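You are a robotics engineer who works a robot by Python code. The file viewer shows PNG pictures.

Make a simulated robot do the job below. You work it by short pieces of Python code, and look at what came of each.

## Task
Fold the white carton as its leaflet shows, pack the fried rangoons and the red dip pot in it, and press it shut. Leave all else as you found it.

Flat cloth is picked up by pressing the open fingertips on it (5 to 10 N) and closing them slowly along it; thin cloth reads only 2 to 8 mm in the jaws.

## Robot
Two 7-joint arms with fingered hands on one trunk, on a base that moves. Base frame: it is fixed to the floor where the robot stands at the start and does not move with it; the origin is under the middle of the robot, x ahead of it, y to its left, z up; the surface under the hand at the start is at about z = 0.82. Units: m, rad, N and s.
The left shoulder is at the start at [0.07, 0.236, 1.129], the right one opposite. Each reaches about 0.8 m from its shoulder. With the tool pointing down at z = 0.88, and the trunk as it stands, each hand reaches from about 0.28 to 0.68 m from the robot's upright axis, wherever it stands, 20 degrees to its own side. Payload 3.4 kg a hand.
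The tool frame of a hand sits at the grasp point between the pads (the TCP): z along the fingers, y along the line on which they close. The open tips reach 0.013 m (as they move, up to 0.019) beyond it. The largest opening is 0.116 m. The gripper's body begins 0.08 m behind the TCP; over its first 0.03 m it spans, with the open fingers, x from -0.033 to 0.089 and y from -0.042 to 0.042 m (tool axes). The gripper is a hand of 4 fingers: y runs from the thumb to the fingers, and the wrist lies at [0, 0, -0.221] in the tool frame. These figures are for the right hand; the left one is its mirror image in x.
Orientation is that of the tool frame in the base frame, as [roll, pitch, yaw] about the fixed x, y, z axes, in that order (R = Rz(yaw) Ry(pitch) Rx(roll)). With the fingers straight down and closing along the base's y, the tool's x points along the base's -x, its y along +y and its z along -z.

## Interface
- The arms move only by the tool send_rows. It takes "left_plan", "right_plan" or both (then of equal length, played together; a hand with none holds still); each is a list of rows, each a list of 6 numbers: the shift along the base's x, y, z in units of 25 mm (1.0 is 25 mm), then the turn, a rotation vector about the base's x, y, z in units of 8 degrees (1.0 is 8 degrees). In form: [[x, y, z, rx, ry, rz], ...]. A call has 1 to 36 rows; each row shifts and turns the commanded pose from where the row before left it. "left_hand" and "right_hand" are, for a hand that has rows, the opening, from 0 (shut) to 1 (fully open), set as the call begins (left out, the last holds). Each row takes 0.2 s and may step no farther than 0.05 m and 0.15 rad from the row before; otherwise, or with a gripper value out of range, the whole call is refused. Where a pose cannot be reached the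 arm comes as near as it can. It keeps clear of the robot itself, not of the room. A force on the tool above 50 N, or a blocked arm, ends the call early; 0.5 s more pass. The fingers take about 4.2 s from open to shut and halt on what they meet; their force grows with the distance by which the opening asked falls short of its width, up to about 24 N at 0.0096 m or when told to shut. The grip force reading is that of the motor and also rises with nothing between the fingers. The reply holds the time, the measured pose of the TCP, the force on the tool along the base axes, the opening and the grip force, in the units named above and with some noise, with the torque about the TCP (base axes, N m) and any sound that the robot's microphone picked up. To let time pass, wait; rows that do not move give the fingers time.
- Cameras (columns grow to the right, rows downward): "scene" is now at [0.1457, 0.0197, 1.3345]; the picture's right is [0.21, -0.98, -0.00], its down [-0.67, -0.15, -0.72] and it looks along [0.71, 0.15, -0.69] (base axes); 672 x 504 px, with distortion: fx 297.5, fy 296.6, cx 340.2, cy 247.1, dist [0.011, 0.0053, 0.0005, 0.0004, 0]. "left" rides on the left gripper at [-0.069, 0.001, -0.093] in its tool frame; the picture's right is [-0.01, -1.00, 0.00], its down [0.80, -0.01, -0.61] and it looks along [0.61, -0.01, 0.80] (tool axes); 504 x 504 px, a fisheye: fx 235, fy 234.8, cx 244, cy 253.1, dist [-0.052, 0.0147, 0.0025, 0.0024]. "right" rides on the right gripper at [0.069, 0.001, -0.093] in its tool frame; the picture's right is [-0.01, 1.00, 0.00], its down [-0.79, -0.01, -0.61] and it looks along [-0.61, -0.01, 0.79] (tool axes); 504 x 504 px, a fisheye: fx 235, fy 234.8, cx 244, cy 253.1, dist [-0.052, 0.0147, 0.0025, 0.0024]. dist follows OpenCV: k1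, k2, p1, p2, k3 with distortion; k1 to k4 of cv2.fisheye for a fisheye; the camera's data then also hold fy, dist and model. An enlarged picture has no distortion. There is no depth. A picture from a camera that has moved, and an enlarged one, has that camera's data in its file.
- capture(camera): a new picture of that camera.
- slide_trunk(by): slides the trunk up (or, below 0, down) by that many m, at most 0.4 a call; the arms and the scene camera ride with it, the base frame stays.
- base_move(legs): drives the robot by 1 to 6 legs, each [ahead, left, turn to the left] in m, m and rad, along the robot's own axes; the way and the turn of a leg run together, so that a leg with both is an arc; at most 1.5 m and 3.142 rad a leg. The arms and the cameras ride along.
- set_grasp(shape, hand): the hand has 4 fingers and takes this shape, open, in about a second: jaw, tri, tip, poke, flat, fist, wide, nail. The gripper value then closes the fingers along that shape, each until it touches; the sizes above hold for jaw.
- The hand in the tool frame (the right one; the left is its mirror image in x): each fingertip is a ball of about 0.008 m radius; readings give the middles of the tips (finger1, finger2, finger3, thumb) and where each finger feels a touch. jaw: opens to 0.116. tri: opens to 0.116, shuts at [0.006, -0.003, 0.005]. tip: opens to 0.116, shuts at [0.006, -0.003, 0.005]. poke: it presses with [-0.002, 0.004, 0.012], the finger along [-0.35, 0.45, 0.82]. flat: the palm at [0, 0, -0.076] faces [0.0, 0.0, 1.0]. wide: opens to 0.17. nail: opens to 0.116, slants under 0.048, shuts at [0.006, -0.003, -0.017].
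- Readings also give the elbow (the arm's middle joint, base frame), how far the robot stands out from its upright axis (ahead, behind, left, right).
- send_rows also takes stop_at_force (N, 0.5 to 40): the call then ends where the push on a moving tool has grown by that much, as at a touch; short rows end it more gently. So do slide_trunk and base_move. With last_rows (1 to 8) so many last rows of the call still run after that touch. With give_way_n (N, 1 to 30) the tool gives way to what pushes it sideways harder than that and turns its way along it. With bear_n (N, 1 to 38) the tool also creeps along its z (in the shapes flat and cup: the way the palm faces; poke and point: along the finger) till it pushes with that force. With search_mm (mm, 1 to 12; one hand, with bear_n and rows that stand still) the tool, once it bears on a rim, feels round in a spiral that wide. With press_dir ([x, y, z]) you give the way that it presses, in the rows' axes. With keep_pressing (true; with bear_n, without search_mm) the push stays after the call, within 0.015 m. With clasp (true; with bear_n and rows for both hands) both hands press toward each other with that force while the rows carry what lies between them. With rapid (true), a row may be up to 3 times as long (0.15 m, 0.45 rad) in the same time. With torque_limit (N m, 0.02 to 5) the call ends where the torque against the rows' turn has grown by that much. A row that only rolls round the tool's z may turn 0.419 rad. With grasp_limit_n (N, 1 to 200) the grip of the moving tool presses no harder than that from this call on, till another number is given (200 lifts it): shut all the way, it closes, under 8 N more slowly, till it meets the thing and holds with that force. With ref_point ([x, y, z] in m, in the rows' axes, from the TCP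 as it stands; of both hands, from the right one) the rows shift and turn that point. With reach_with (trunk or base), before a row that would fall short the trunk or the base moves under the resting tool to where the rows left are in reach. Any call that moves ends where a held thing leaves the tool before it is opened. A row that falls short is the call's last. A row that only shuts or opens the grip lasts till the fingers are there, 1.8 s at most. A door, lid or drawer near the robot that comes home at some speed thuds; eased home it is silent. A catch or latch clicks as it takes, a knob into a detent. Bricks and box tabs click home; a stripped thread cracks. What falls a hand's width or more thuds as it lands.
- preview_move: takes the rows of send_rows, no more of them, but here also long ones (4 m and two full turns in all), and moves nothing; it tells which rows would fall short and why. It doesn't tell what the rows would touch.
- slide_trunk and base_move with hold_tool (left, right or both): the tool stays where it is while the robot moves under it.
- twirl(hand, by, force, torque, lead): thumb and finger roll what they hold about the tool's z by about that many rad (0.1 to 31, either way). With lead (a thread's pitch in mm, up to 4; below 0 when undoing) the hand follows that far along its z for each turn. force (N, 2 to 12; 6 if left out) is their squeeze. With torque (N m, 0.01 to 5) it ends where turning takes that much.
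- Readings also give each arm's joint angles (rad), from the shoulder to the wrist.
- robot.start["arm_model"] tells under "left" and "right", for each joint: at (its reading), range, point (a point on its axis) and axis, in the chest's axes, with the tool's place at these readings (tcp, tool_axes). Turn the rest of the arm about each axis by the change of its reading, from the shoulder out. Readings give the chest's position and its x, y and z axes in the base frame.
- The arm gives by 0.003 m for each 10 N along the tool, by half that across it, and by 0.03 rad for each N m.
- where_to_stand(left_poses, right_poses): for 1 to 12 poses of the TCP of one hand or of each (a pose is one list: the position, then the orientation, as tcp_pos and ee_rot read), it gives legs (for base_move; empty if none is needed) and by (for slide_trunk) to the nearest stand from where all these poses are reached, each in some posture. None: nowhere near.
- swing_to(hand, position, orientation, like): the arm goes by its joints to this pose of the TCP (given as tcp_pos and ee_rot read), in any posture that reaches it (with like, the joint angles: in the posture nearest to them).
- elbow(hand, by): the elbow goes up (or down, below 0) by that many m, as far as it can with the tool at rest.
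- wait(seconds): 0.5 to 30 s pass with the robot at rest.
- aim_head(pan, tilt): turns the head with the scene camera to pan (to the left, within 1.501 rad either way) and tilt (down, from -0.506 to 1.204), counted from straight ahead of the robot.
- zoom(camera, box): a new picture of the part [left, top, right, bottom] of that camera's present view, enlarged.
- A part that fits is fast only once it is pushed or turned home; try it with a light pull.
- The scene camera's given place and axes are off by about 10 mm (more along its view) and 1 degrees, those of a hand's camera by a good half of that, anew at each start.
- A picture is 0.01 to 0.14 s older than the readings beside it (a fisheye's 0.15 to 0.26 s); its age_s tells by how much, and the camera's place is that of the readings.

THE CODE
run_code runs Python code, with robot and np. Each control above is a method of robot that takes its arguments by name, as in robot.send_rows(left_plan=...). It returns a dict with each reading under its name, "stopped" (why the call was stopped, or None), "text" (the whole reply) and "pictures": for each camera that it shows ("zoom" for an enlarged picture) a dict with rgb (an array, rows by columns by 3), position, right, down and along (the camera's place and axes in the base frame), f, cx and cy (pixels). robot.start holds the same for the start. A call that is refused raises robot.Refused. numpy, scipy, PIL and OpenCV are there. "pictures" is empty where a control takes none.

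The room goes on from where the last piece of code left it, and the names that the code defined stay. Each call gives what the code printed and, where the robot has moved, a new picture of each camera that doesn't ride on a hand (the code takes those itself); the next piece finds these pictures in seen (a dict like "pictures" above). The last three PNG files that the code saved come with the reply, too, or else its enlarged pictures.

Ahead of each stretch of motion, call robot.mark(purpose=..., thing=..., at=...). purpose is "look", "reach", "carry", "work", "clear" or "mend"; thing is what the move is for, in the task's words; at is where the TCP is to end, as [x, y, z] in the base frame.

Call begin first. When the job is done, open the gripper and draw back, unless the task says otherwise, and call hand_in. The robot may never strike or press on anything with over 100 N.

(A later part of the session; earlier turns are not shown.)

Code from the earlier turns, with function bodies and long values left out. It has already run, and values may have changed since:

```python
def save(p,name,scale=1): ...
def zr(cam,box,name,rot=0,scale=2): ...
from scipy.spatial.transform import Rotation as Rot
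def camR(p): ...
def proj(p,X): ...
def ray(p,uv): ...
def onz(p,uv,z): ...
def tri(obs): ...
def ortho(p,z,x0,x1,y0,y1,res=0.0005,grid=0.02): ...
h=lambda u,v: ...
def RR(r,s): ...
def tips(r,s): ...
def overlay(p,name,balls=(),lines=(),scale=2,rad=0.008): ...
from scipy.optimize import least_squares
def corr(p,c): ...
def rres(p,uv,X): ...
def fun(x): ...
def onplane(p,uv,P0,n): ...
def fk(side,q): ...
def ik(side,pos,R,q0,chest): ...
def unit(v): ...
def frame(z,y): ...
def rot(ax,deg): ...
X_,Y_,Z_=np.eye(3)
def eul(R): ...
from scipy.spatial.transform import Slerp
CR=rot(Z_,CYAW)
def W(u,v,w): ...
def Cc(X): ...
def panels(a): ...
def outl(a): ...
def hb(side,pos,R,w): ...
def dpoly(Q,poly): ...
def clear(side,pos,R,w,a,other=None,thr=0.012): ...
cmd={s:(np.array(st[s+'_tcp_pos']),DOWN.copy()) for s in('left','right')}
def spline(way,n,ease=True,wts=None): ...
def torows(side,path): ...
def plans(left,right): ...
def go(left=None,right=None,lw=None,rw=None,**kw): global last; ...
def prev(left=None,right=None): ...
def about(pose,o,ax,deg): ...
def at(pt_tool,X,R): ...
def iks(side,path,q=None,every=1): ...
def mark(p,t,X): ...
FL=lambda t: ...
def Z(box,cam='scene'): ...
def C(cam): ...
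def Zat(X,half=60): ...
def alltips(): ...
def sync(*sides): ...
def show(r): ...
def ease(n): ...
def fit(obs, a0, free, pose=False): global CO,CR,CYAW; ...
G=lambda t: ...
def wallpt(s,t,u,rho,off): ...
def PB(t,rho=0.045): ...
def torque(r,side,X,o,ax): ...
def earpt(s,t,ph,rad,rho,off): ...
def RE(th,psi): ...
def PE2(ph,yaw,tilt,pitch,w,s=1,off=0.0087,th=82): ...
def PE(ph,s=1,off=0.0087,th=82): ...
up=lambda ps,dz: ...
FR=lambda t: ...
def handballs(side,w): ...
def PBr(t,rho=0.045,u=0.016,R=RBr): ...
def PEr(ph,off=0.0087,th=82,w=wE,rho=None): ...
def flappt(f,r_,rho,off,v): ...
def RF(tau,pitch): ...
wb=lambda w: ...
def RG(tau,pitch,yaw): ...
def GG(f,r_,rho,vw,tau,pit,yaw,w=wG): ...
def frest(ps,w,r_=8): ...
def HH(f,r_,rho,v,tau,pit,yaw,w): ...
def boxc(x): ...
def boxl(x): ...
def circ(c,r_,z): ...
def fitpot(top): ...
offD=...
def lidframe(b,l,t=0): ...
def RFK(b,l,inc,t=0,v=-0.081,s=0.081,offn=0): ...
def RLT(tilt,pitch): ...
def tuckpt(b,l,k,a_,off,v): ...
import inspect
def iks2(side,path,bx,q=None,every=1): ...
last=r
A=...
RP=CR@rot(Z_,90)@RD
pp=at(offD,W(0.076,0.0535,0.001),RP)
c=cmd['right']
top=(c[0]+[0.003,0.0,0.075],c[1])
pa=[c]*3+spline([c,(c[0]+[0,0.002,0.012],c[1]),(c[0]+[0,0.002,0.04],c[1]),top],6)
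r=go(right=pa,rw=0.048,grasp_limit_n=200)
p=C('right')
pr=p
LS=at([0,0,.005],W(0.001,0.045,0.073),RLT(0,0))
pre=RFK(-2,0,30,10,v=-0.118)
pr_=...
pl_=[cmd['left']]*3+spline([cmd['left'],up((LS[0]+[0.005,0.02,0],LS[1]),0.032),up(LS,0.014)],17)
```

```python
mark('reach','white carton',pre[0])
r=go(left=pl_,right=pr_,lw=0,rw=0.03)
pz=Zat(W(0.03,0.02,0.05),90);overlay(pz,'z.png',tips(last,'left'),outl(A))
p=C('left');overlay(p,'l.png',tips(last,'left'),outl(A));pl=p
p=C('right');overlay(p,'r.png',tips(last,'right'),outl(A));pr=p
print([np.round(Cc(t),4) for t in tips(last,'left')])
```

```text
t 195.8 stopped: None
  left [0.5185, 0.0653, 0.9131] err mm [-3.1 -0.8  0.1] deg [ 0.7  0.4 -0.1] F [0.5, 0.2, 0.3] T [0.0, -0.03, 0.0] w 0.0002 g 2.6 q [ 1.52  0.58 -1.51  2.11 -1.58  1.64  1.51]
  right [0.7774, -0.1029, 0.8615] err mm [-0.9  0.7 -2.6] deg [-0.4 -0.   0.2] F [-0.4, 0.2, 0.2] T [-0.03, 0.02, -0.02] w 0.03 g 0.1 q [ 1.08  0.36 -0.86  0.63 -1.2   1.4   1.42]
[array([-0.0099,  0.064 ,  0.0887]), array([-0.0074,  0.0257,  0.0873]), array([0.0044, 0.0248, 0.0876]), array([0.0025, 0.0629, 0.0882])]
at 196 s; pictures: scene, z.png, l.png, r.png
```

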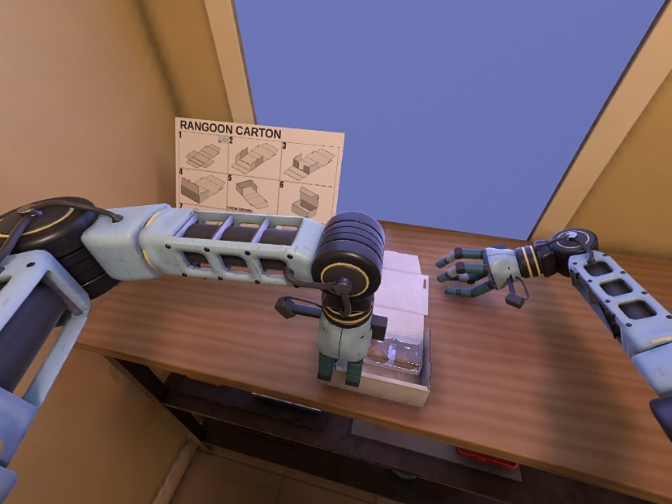

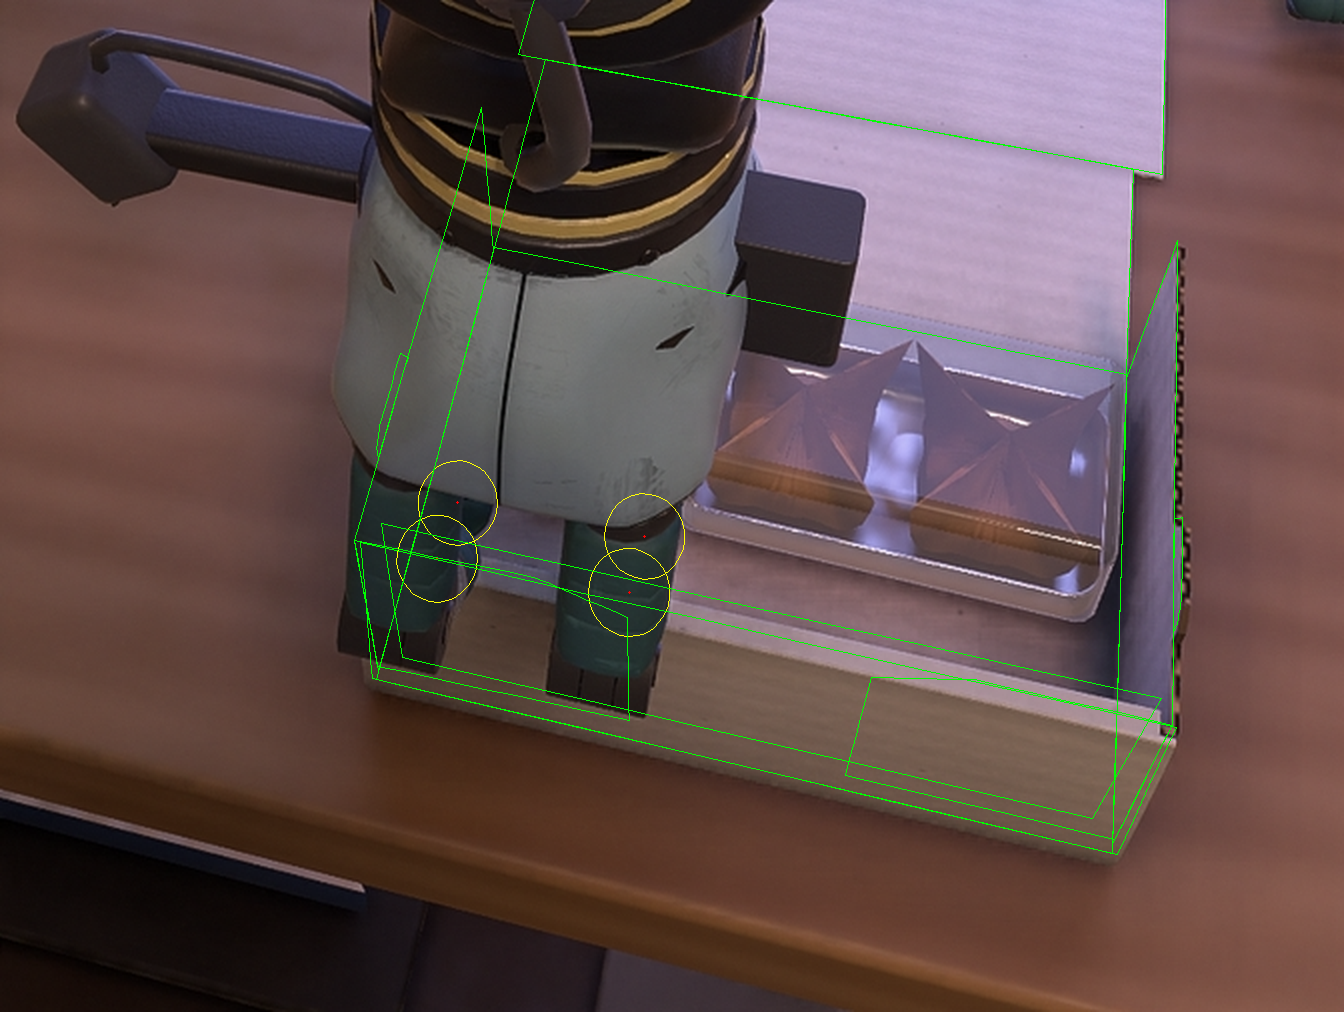

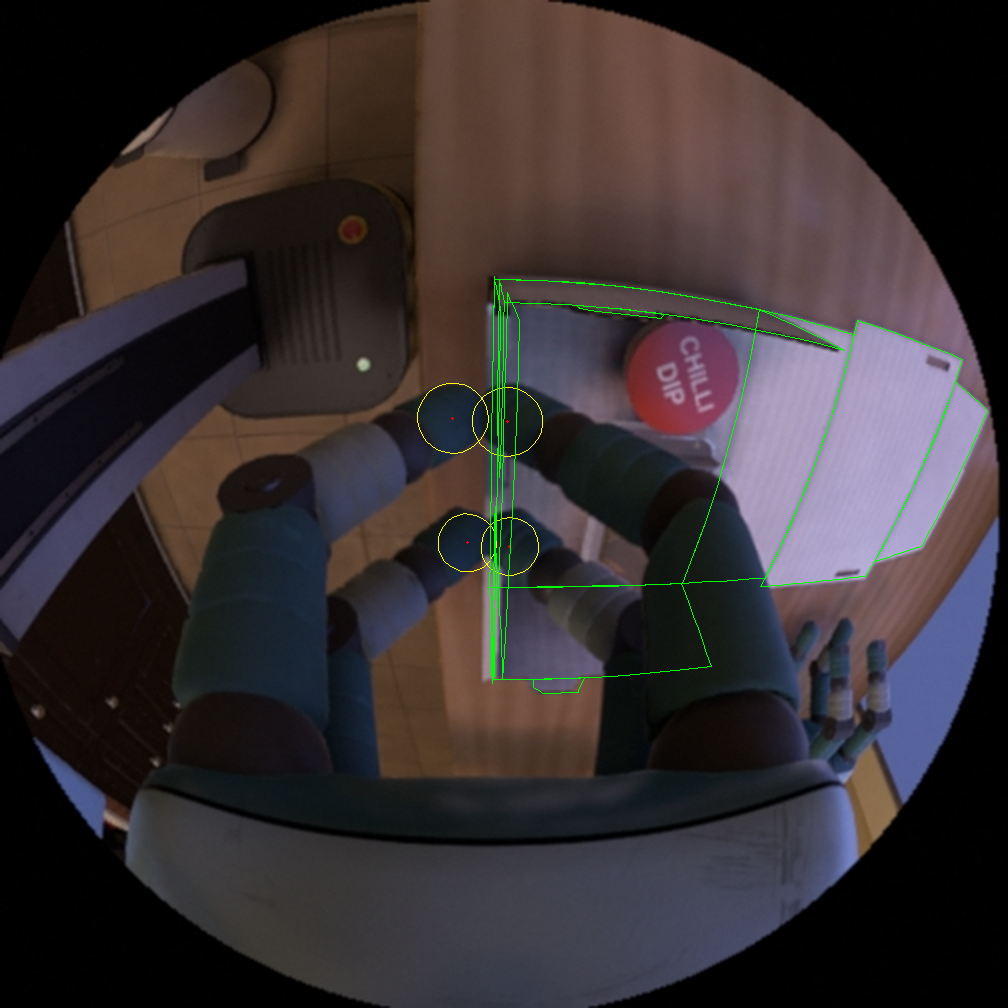

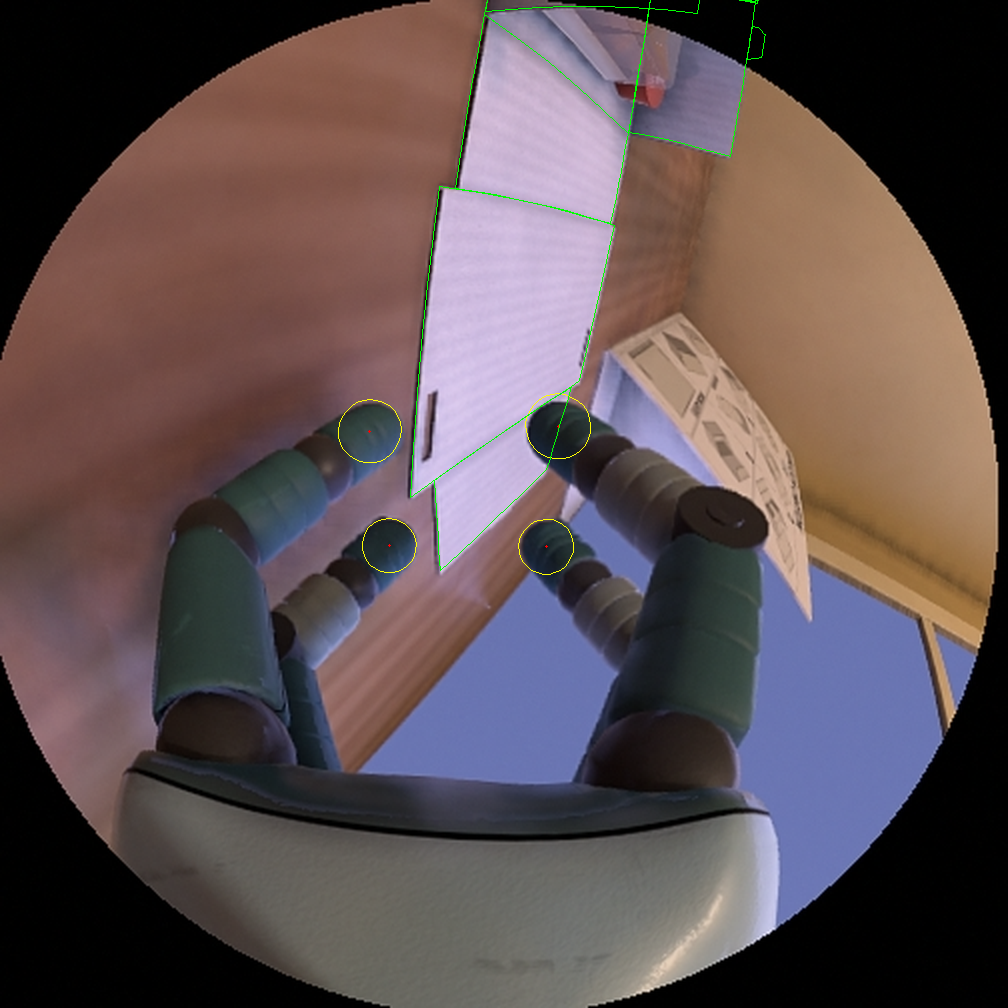

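```python
for uv in [(488,307),(506,307),(483,678),(498,678)]: print(np.round(Cc(onz(pl,h(*uv),0.886)),4))
LS=at([0,0,.005],W(0.002,0.045,0.073),RLT(0,0))
mark('work','white carton',LS[0])
r=go(left=spline([cmd['left'],up(LS,-0.005)],5),stop_at_force=3)
print([np.round(Cc(t),4) for t in tips(last,'left')])
L0=cmd['left'];piv=W(-0.001,0,-0.001)
if r['stopped']:
    pa=[about(L0,piv,CR@Y_,-10*s) for s in ease(8)]
    r=go(left=[L0]*2+pa,bear_n=8,keep_pressing=True)
    print([np.round(Cc(t),4) for t in tips(last,'left')])
def tl(a,t): return [(p-piv)@rot(CR@Y_,-t).T+piv for p in outl(a)]
pz=Zat(W(0.12,-0.02,0.05),110);overlay(pz,'z.png',[],tl(A,10))
p=C('left');overlay(p,'l.png',tips(last,'left'),tl(A,10));pl=p
p=C('right');overlay(p,'r.png',tips(last,'right'),tl(A,10));pr=p
```

```text
[-0.0021  0.0848  0.065 ]
[0.0025 0.0849 0.065 ]
[-0.003  -0.0783  0.065 ]
[ 0.004  -0.0782  0.065 ]
t 197.7 stopped: stopped in row 5 (left hand): the force on the tool changed by as much as was asked; the commanded pose now lies on the row's line, as far along as the tool got
  left [0.5203, 0.0647, 0.8963] err mm [0. 0. 0.] deg [0. 0. 0.] F [1.3, -0.4, 1.1] T [0.03, -0.04, 0.02] w 0.0002 g 7.1 q [ 1.5   0.59 -1.53  2.1  -1.62  1.61  1.5 ]
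  right [0.7774, -0.103, 0.8614] err mm [-0.9  0.6 -2.7] deg [-0.4 -0.   0.2] F [0.1, -0.4, -0.3] T [0.0, 0.03, -0.03] w 0.03 g 0.1 q [ 1.08  0.36 -0.86  0.63 -1.2   1.4   1.42]
   stopped in row 5 (left hand) : the force on the tool changed by as much as was asked; the commanded pose now lies on the row's line, as far along as the tool got
[array([-0.0081,  0.0634,  0.0719]), array([-0.005 ,  0.0247,  0.0713]), array([0.0059, 0.0242, 0.0714]), array([0.0039, 0.0622, 0.0714])]
t 200.1 stopped: None
  left [0.5067, 0.0655, 0.896] err mm [0. 0. 0.] deg [-0.  -0.3  0.2] F [0.4, 1.6, 8.4] T [0.1, -0.04, -0.03] w 0.0002 g 5.5 q [ 1.51  0.6  -1.58  2.28 -1.81  1.6   1.67]
  right [0.778, -0.1033, 0.8617] err mm [-0.3  0.3 -2.4] deg [-0.4 -0.1  0.2] F [0.0, -0.8, 0.3] T [0.0, 0.02, 0.02] w 0.03 g 0.1 q [ 1.08  0.36 -0.86  0.63 -1.2   1.4   1.41]
   left_still pressing with : 8
   left_touch : [None, None, None, [-0.0188, -0.0004, 0.008]]
   heard : click, click
[array([-0.0224,  0.0635,  0.0694]), array([-0.0177,  0.0254,  0.0702]), array([-0.007 ,  0.0249,  0.0713]), array([-0.0102,  0.0625,  0.0713])]
at 200 s; pictures: scene, z.png, l.png, r.png
```

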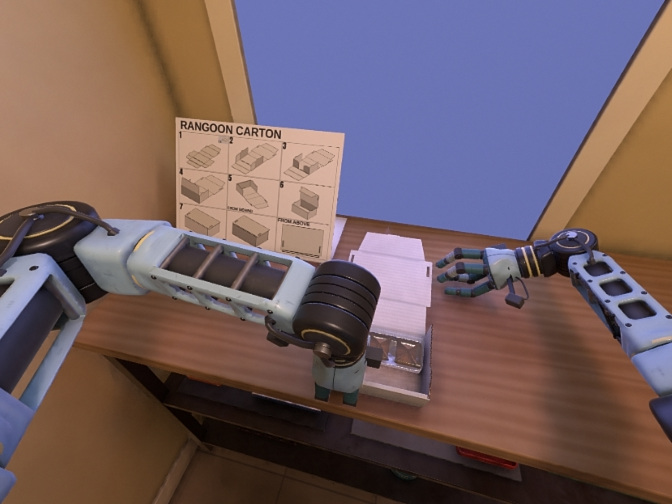

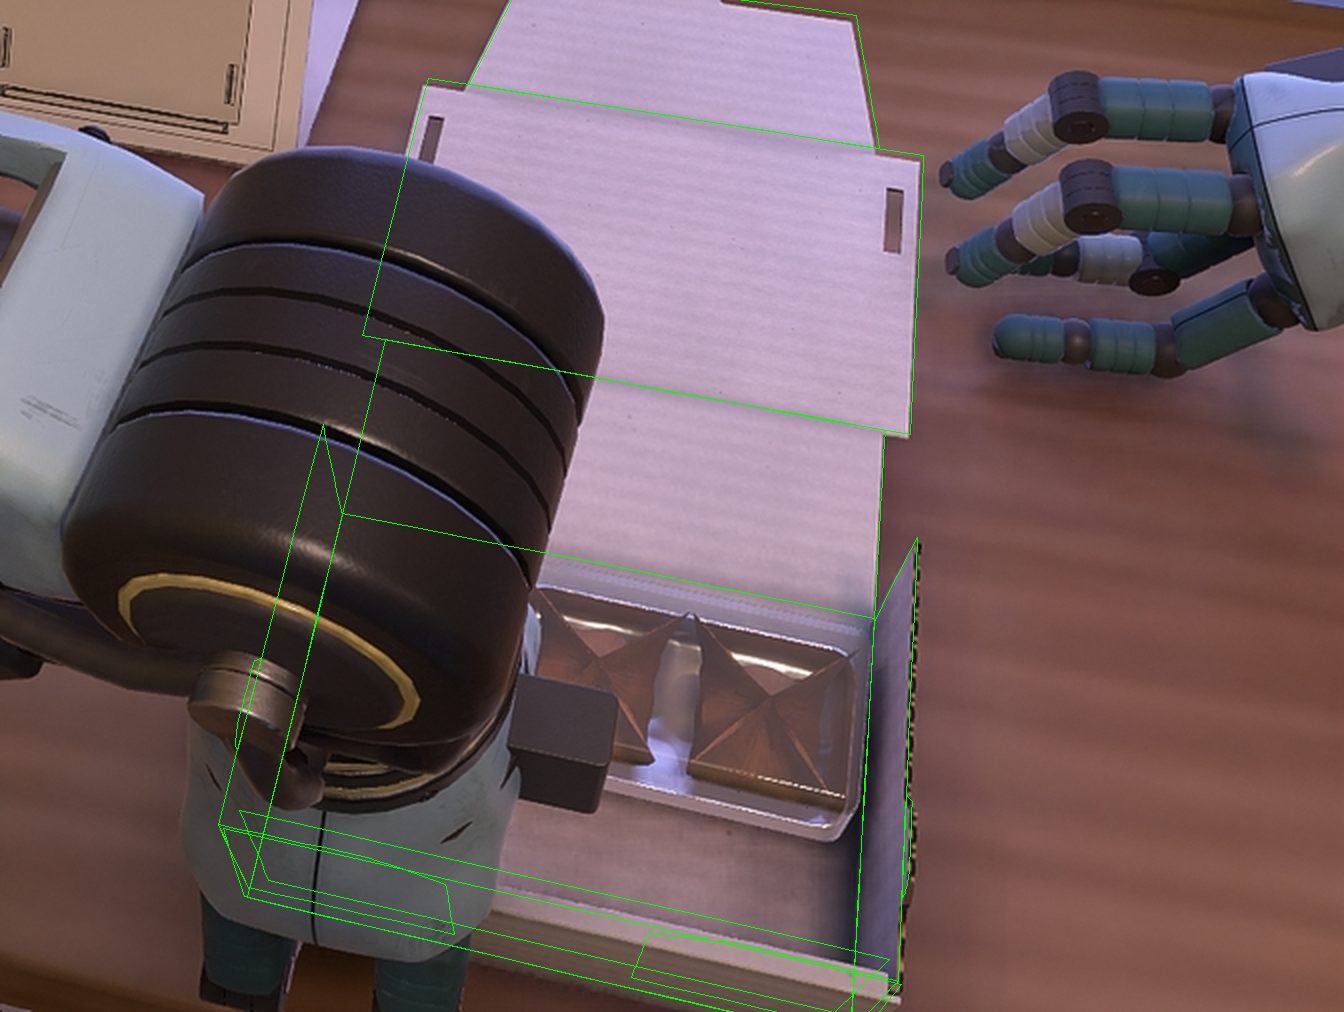

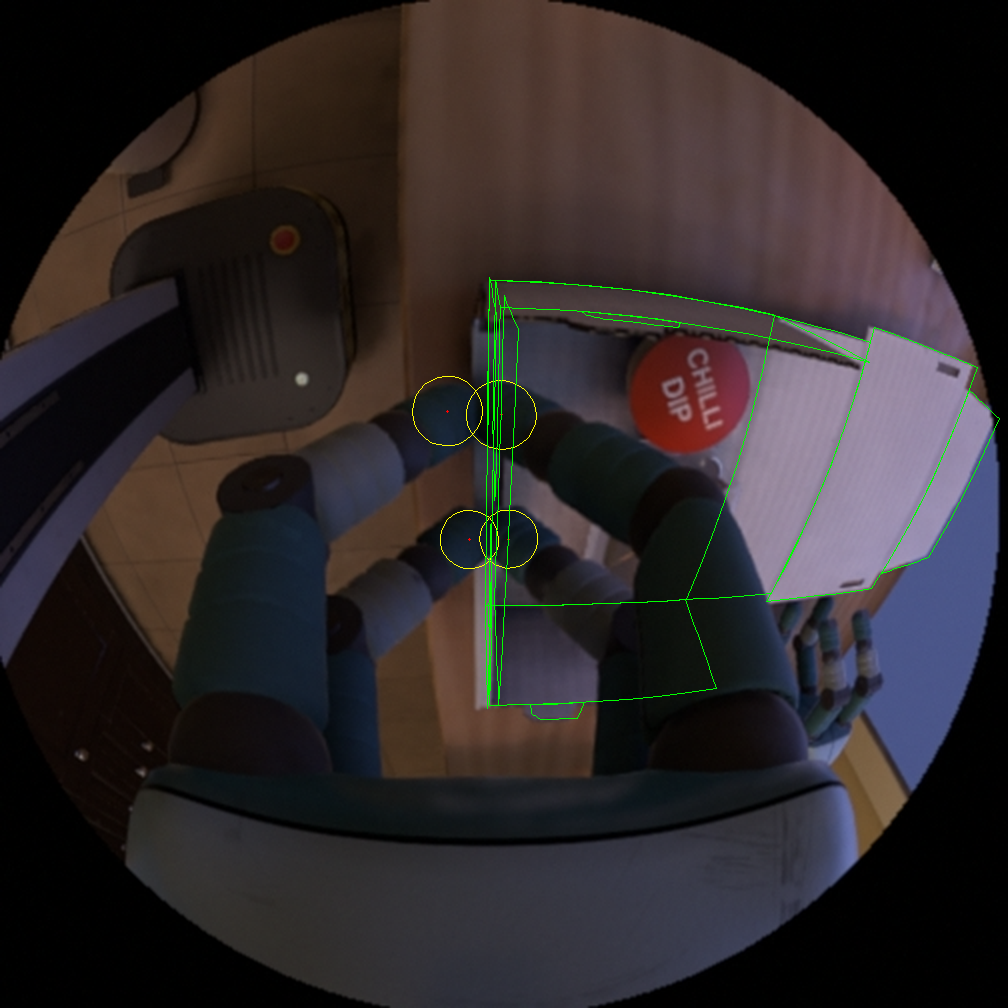

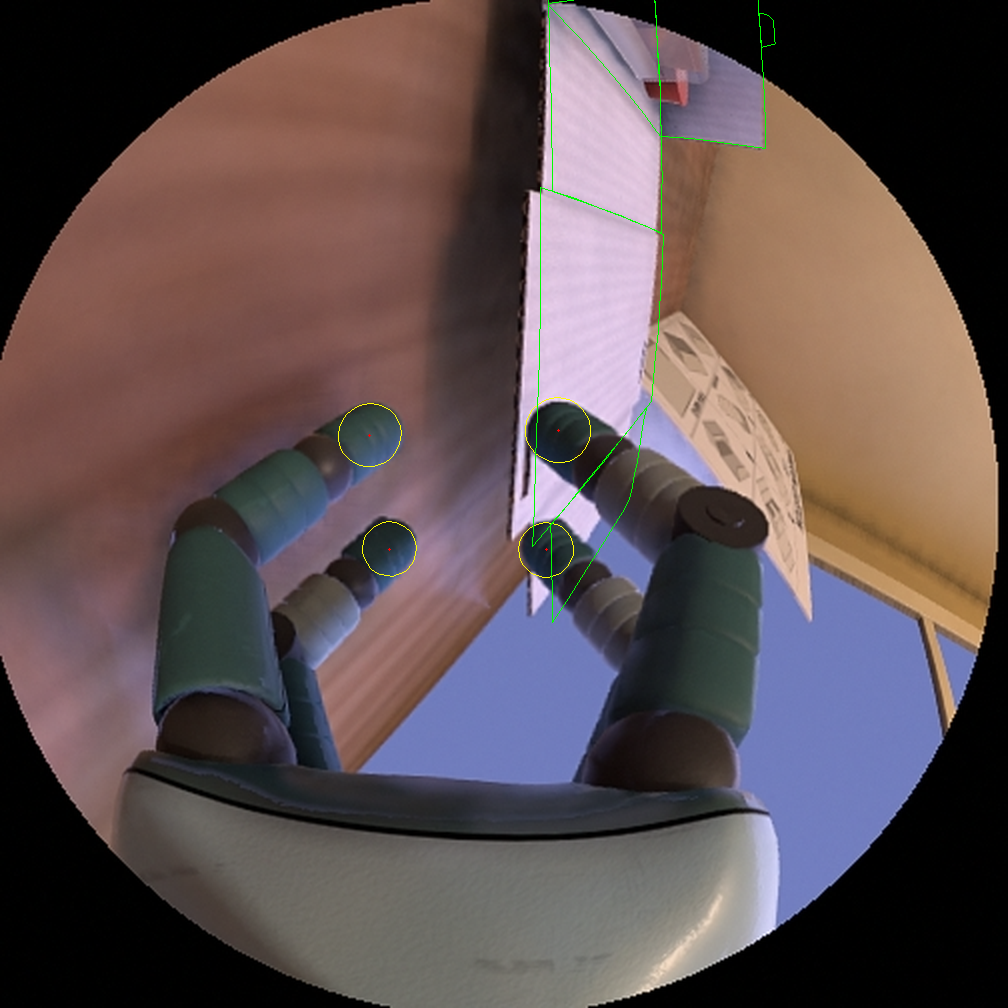

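```python
def fres(x):
    a=dict(A,b=x[1],l=x[2]);P={k:(p-piv)@rot(CR@Y_,-x[0]).T+piv for k,p in panels(a).items()}
    obs=[(pr,(512,540),'l',3),(pr,(528,191),'l',0),(pr,(529,616),'k',3),(pr,(765,148),'wL',2),(pz,(920,162),'l',3),(pz,(909,437),'l',0),(pz,(424,86),'l',2),(pz,(919,542),'wR',2)]
    return np.concatenate([rres(p,h(*uv),P[k][i])*1000 for p,uv,k,i in obs])
s=least_squares(fres,[10,-2,0]);print(s.x,np.round(np.linalg.norm(s.fun.reshape(-1,3),axis=1),1))
t0,b0,l0=s.x
F0=RFK(b0,l0,30,t0,v=-0.078,offn=0.001)
print(cmd['right'][0],F0[0])
pa=spline([cmd['right'],F0],6)
prev(None,pa)
```

```text
[10.0112 -2.1992 -0.2961] [0.2 1.5 1.9 0.3 1.8 0.3 2.1 1.5]
[ 0.7783 -0.1036  0.8641] [ 0.7786 -0.0636  0.8642]
every row is in reach
right fingertips at the last pose, as now bent (base frame): [[0.755, -0.048, 0.877], [0.792, -0.045, 0.882], [0.798, -0.068, 0.842], [0.762, -0.071, 0.838]]
at 200 s; pictures: scene
```

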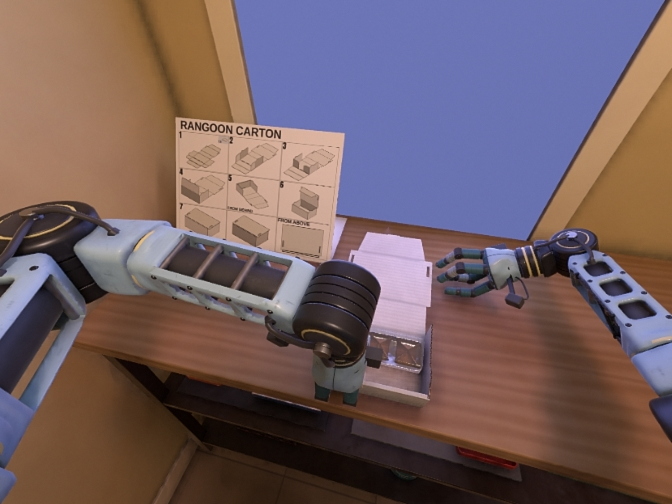

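```python
mark('reach','white carton',F0[0])
r=go(right=pa,rw=0.014)
p=C('left');overlay(p,'l.png',tips(last,'right'),[]);pl=p
p=C('right');overlay(p,'r.png',tips(last,'right'),[]);pr=p
print([np.round(Cc(t),4) for t in tips(last,'right')])
n=22
S=ease(n)
L1=cmd['left']
pl_=[];pr_=[]
for s_ in S:
    tot=(t0+b0)+(88-(t0+b0))*s_
    t=t0*max(0,1-s_/0.3)
    pl_.append(about(L1,piv,CR@Y_,t0-t))
    pr_.append(RFK(tot-t,4*min(1,s_*5),30*max(0,1-s_/0.8),t,v=-0.078-0.003*s_,offn=0.001))
for a,b in list(zip(pl_,pr_))[::3]: print(np.round(b[0],3),clear('left',*a,0.0,dict(A,b=90,l=20),hb('right',*b,0.01)),clear('right',*b,0.01,A))
prev(pl_,pr_)
```

```text
t 201.8 stopped: None
  left [0.5067, 0.0655, 0.896] err mm [0. 0. 0.] deg [-0.  -0.3  0.2] F [0.5, 0.3, 8.3] T [0.08, -0.02, -0.03] w 0.0002 g 5.3 q [ 1.51  0.6  -1.58  2.28 -1.81  1.6   1.67]
  right [0.7773, -0.064, 0.8634] err mm [-1.3 -0.4 -0.8] deg [-0.4  0.   0.1] F [-0.5, 0.5, 0.2] T [0.0, 0.02, -0.01] w 0.0142 g 0.1 q [ 1.07  0.31 -0.88  0.68 -1.22  1.33  1.49]
   left_still pressing with : 8
   left_touch : [None, None, None, [-0.019, 0.0002, 0.0079]]
[array([ 0.2379, -0.0726,  0.0513]), array([ 0.2754, -0.0707,  0.0553]), array([ 0.2793, -0.0848,  0.0288]), array([ 0.2419, -0.0872,  0.025 ])]
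[ 0.778 -0.064  0.869] {'eL': 1, 'f': 0, 'r': 4, 'hand': 219} {}
[ 0.772 -0.064  0.885] {'eL': -1, 'f': -2, 'r': 0, 'hand': 205} {}
[ 0.759 -0.065  0.903] {'eL': 0, 'f': 0, 'r': -2, 'hand': 186} {}
[ 0.738 -0.065  0.926] {'eL': 1, 'f': 0, 'r': -2, 'hand': 169} {}
[ 0.71  -0.065  0.947] {'eL': 1, 'f': 0, 'r': -2, 'hand': 148} {}
[ 0.681 -0.066  0.959] {'eL': 1, 'f': 0, 'r': -2, 'hand': 128} {}
[ 0.654 -0.066  0.965] {'eL': 1, 'f': 0, 'r': -2, 'hand': 112} {}
[ 0.635 -0.066  0.966] {'eL': 1, 'f': 0, 'r': -2, 'hand': 103} {}
every row is in reach
left fingertips at the last pose, as now bent (base frame): [[0.512, 0.085, 0.891], [0.515, 0.047, 0.89], [0.526, 0.047, 0.889], [0.524, 0.085, 0.891]]
right fingertips at the last pose, as now bent (base frame): [[0.619, -0.06, 0.944], [0.617, -0.06, 0.982], [0.647, -0.06, 0.984], [0.649, -0.06, 0.947]]
at 202 s; pictures: scene, l.png, r.png
```

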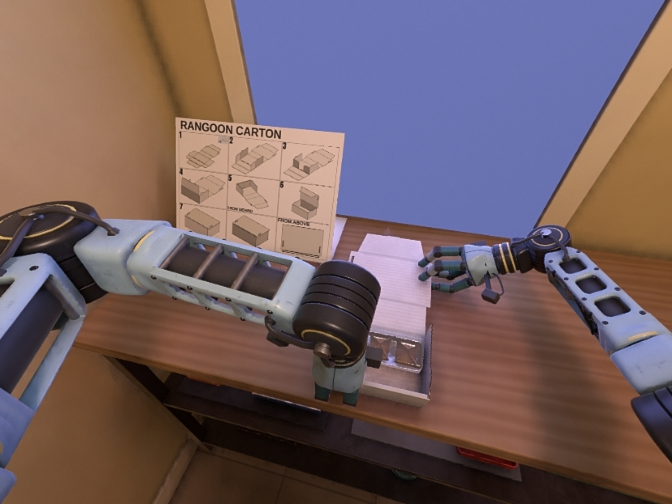

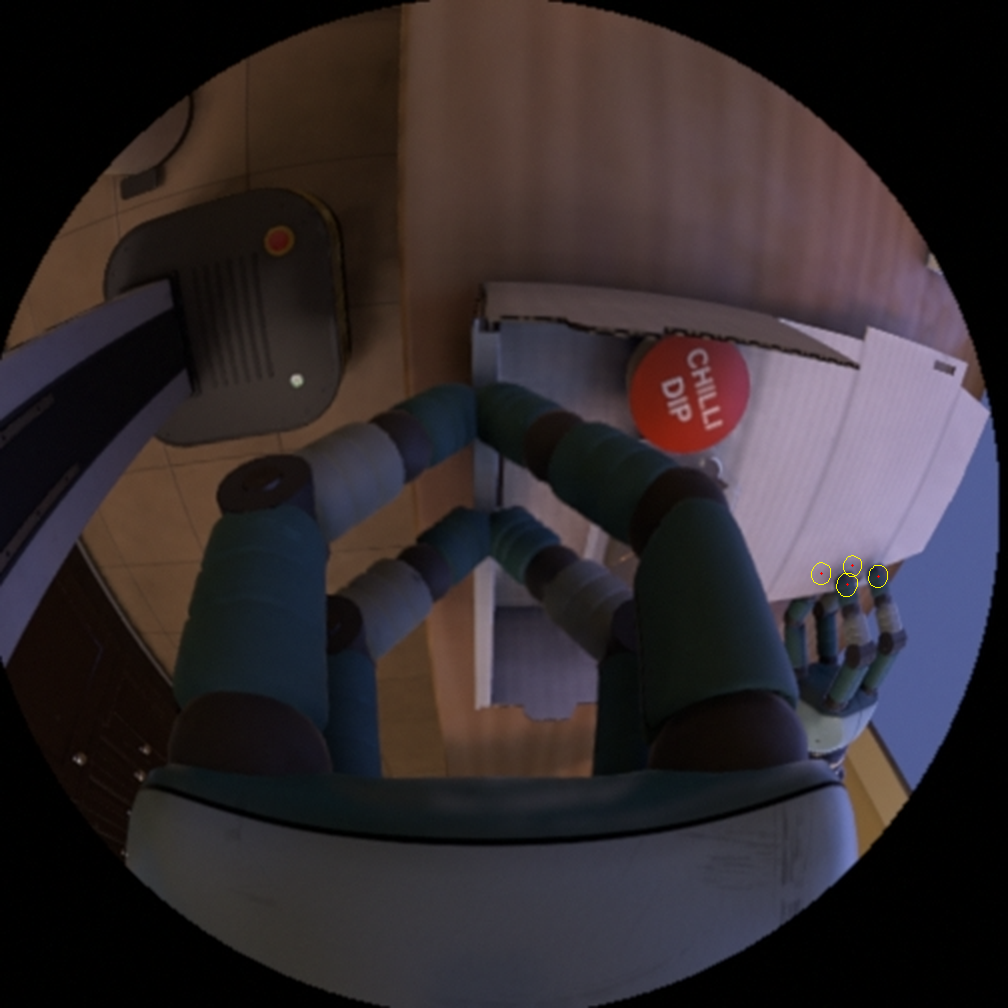

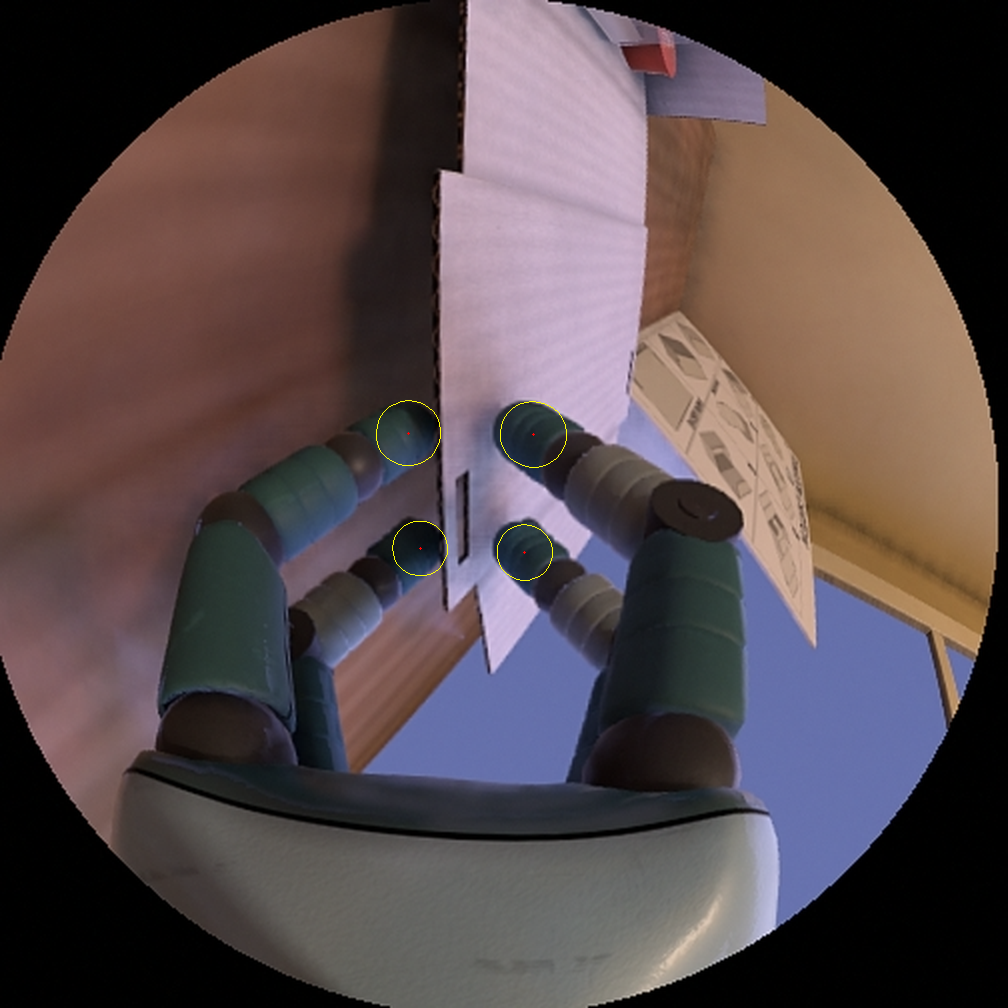

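```python
mark('work','white carton',pr_[-1][0])
r=go(left=pl_,right=pr_,rw=0.006)
A.update(b=88,l=4,k=0)
print([np.round(Cc(t),4) for t in tips(last,'left')]);print([np.round(Cc(t),4) for t in tips(last,'right')])
pz=Zat(W(0.08,-0.02,0.1),130);overlay(pz,'z.png',[],outl(A))
p=C('left');overlay(p,'l.png',tips(last,'right'),outl(A));pl=p
p=C('right');overlay(p,'r.png',tips(last,'right'),outl(A));pr=p
```

```text
t 206.8 stopped: None
  left [0.5193, 0.066, 0.8973] err mm [-0.8  0.6  0.2] deg [ 0.1 -0.5 -0. ] F [1.0, -0.3, 7.2] T [-0.05, 0.02, 0.0] w 0.0002 g 5.4 q [ 1.49  0.59 -1.53  2.11 -1.64  1.61  1.5 ]
  right [0.6326, -0.0661, 0.9633] err mm [-2.6 -0.2 -2.6] deg [-0.4 -0.1 -0.4] F [0.6, 1.1, 0.7] T [-0.15, -0.02, -0.06] w 0.0096 g 8.4 q [ 0.37  0.6  -0.37  1.67 -0.98  1.19  0.2 ]
   right_touch : [[0.0174, 0.0, 0.0017], [-0.0196, 0.001, 0.0023], [-0.0197, -0.0005, 0.0028], [0.0195, -0.0021, 0.0015]]
[array([-0.0097,  0.0634,  0.0719]), array([-0.006 ,  0.026 ,  0.0722]), array([0.0048, 0.0255, 0.0714]), array([0.0018, 0.0631, 0.0721])]
[array([ 0.1074, -0.0847,  0.123 ]), array([ 0.1057, -0.084 ,  0.1609]), array([ 0.1197, -0.0844,  0.1613]), array([ 0.1216, -0.0839,  0.1244])]
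at 207 s; pictures: scene, z.png, l.png, r.png
```

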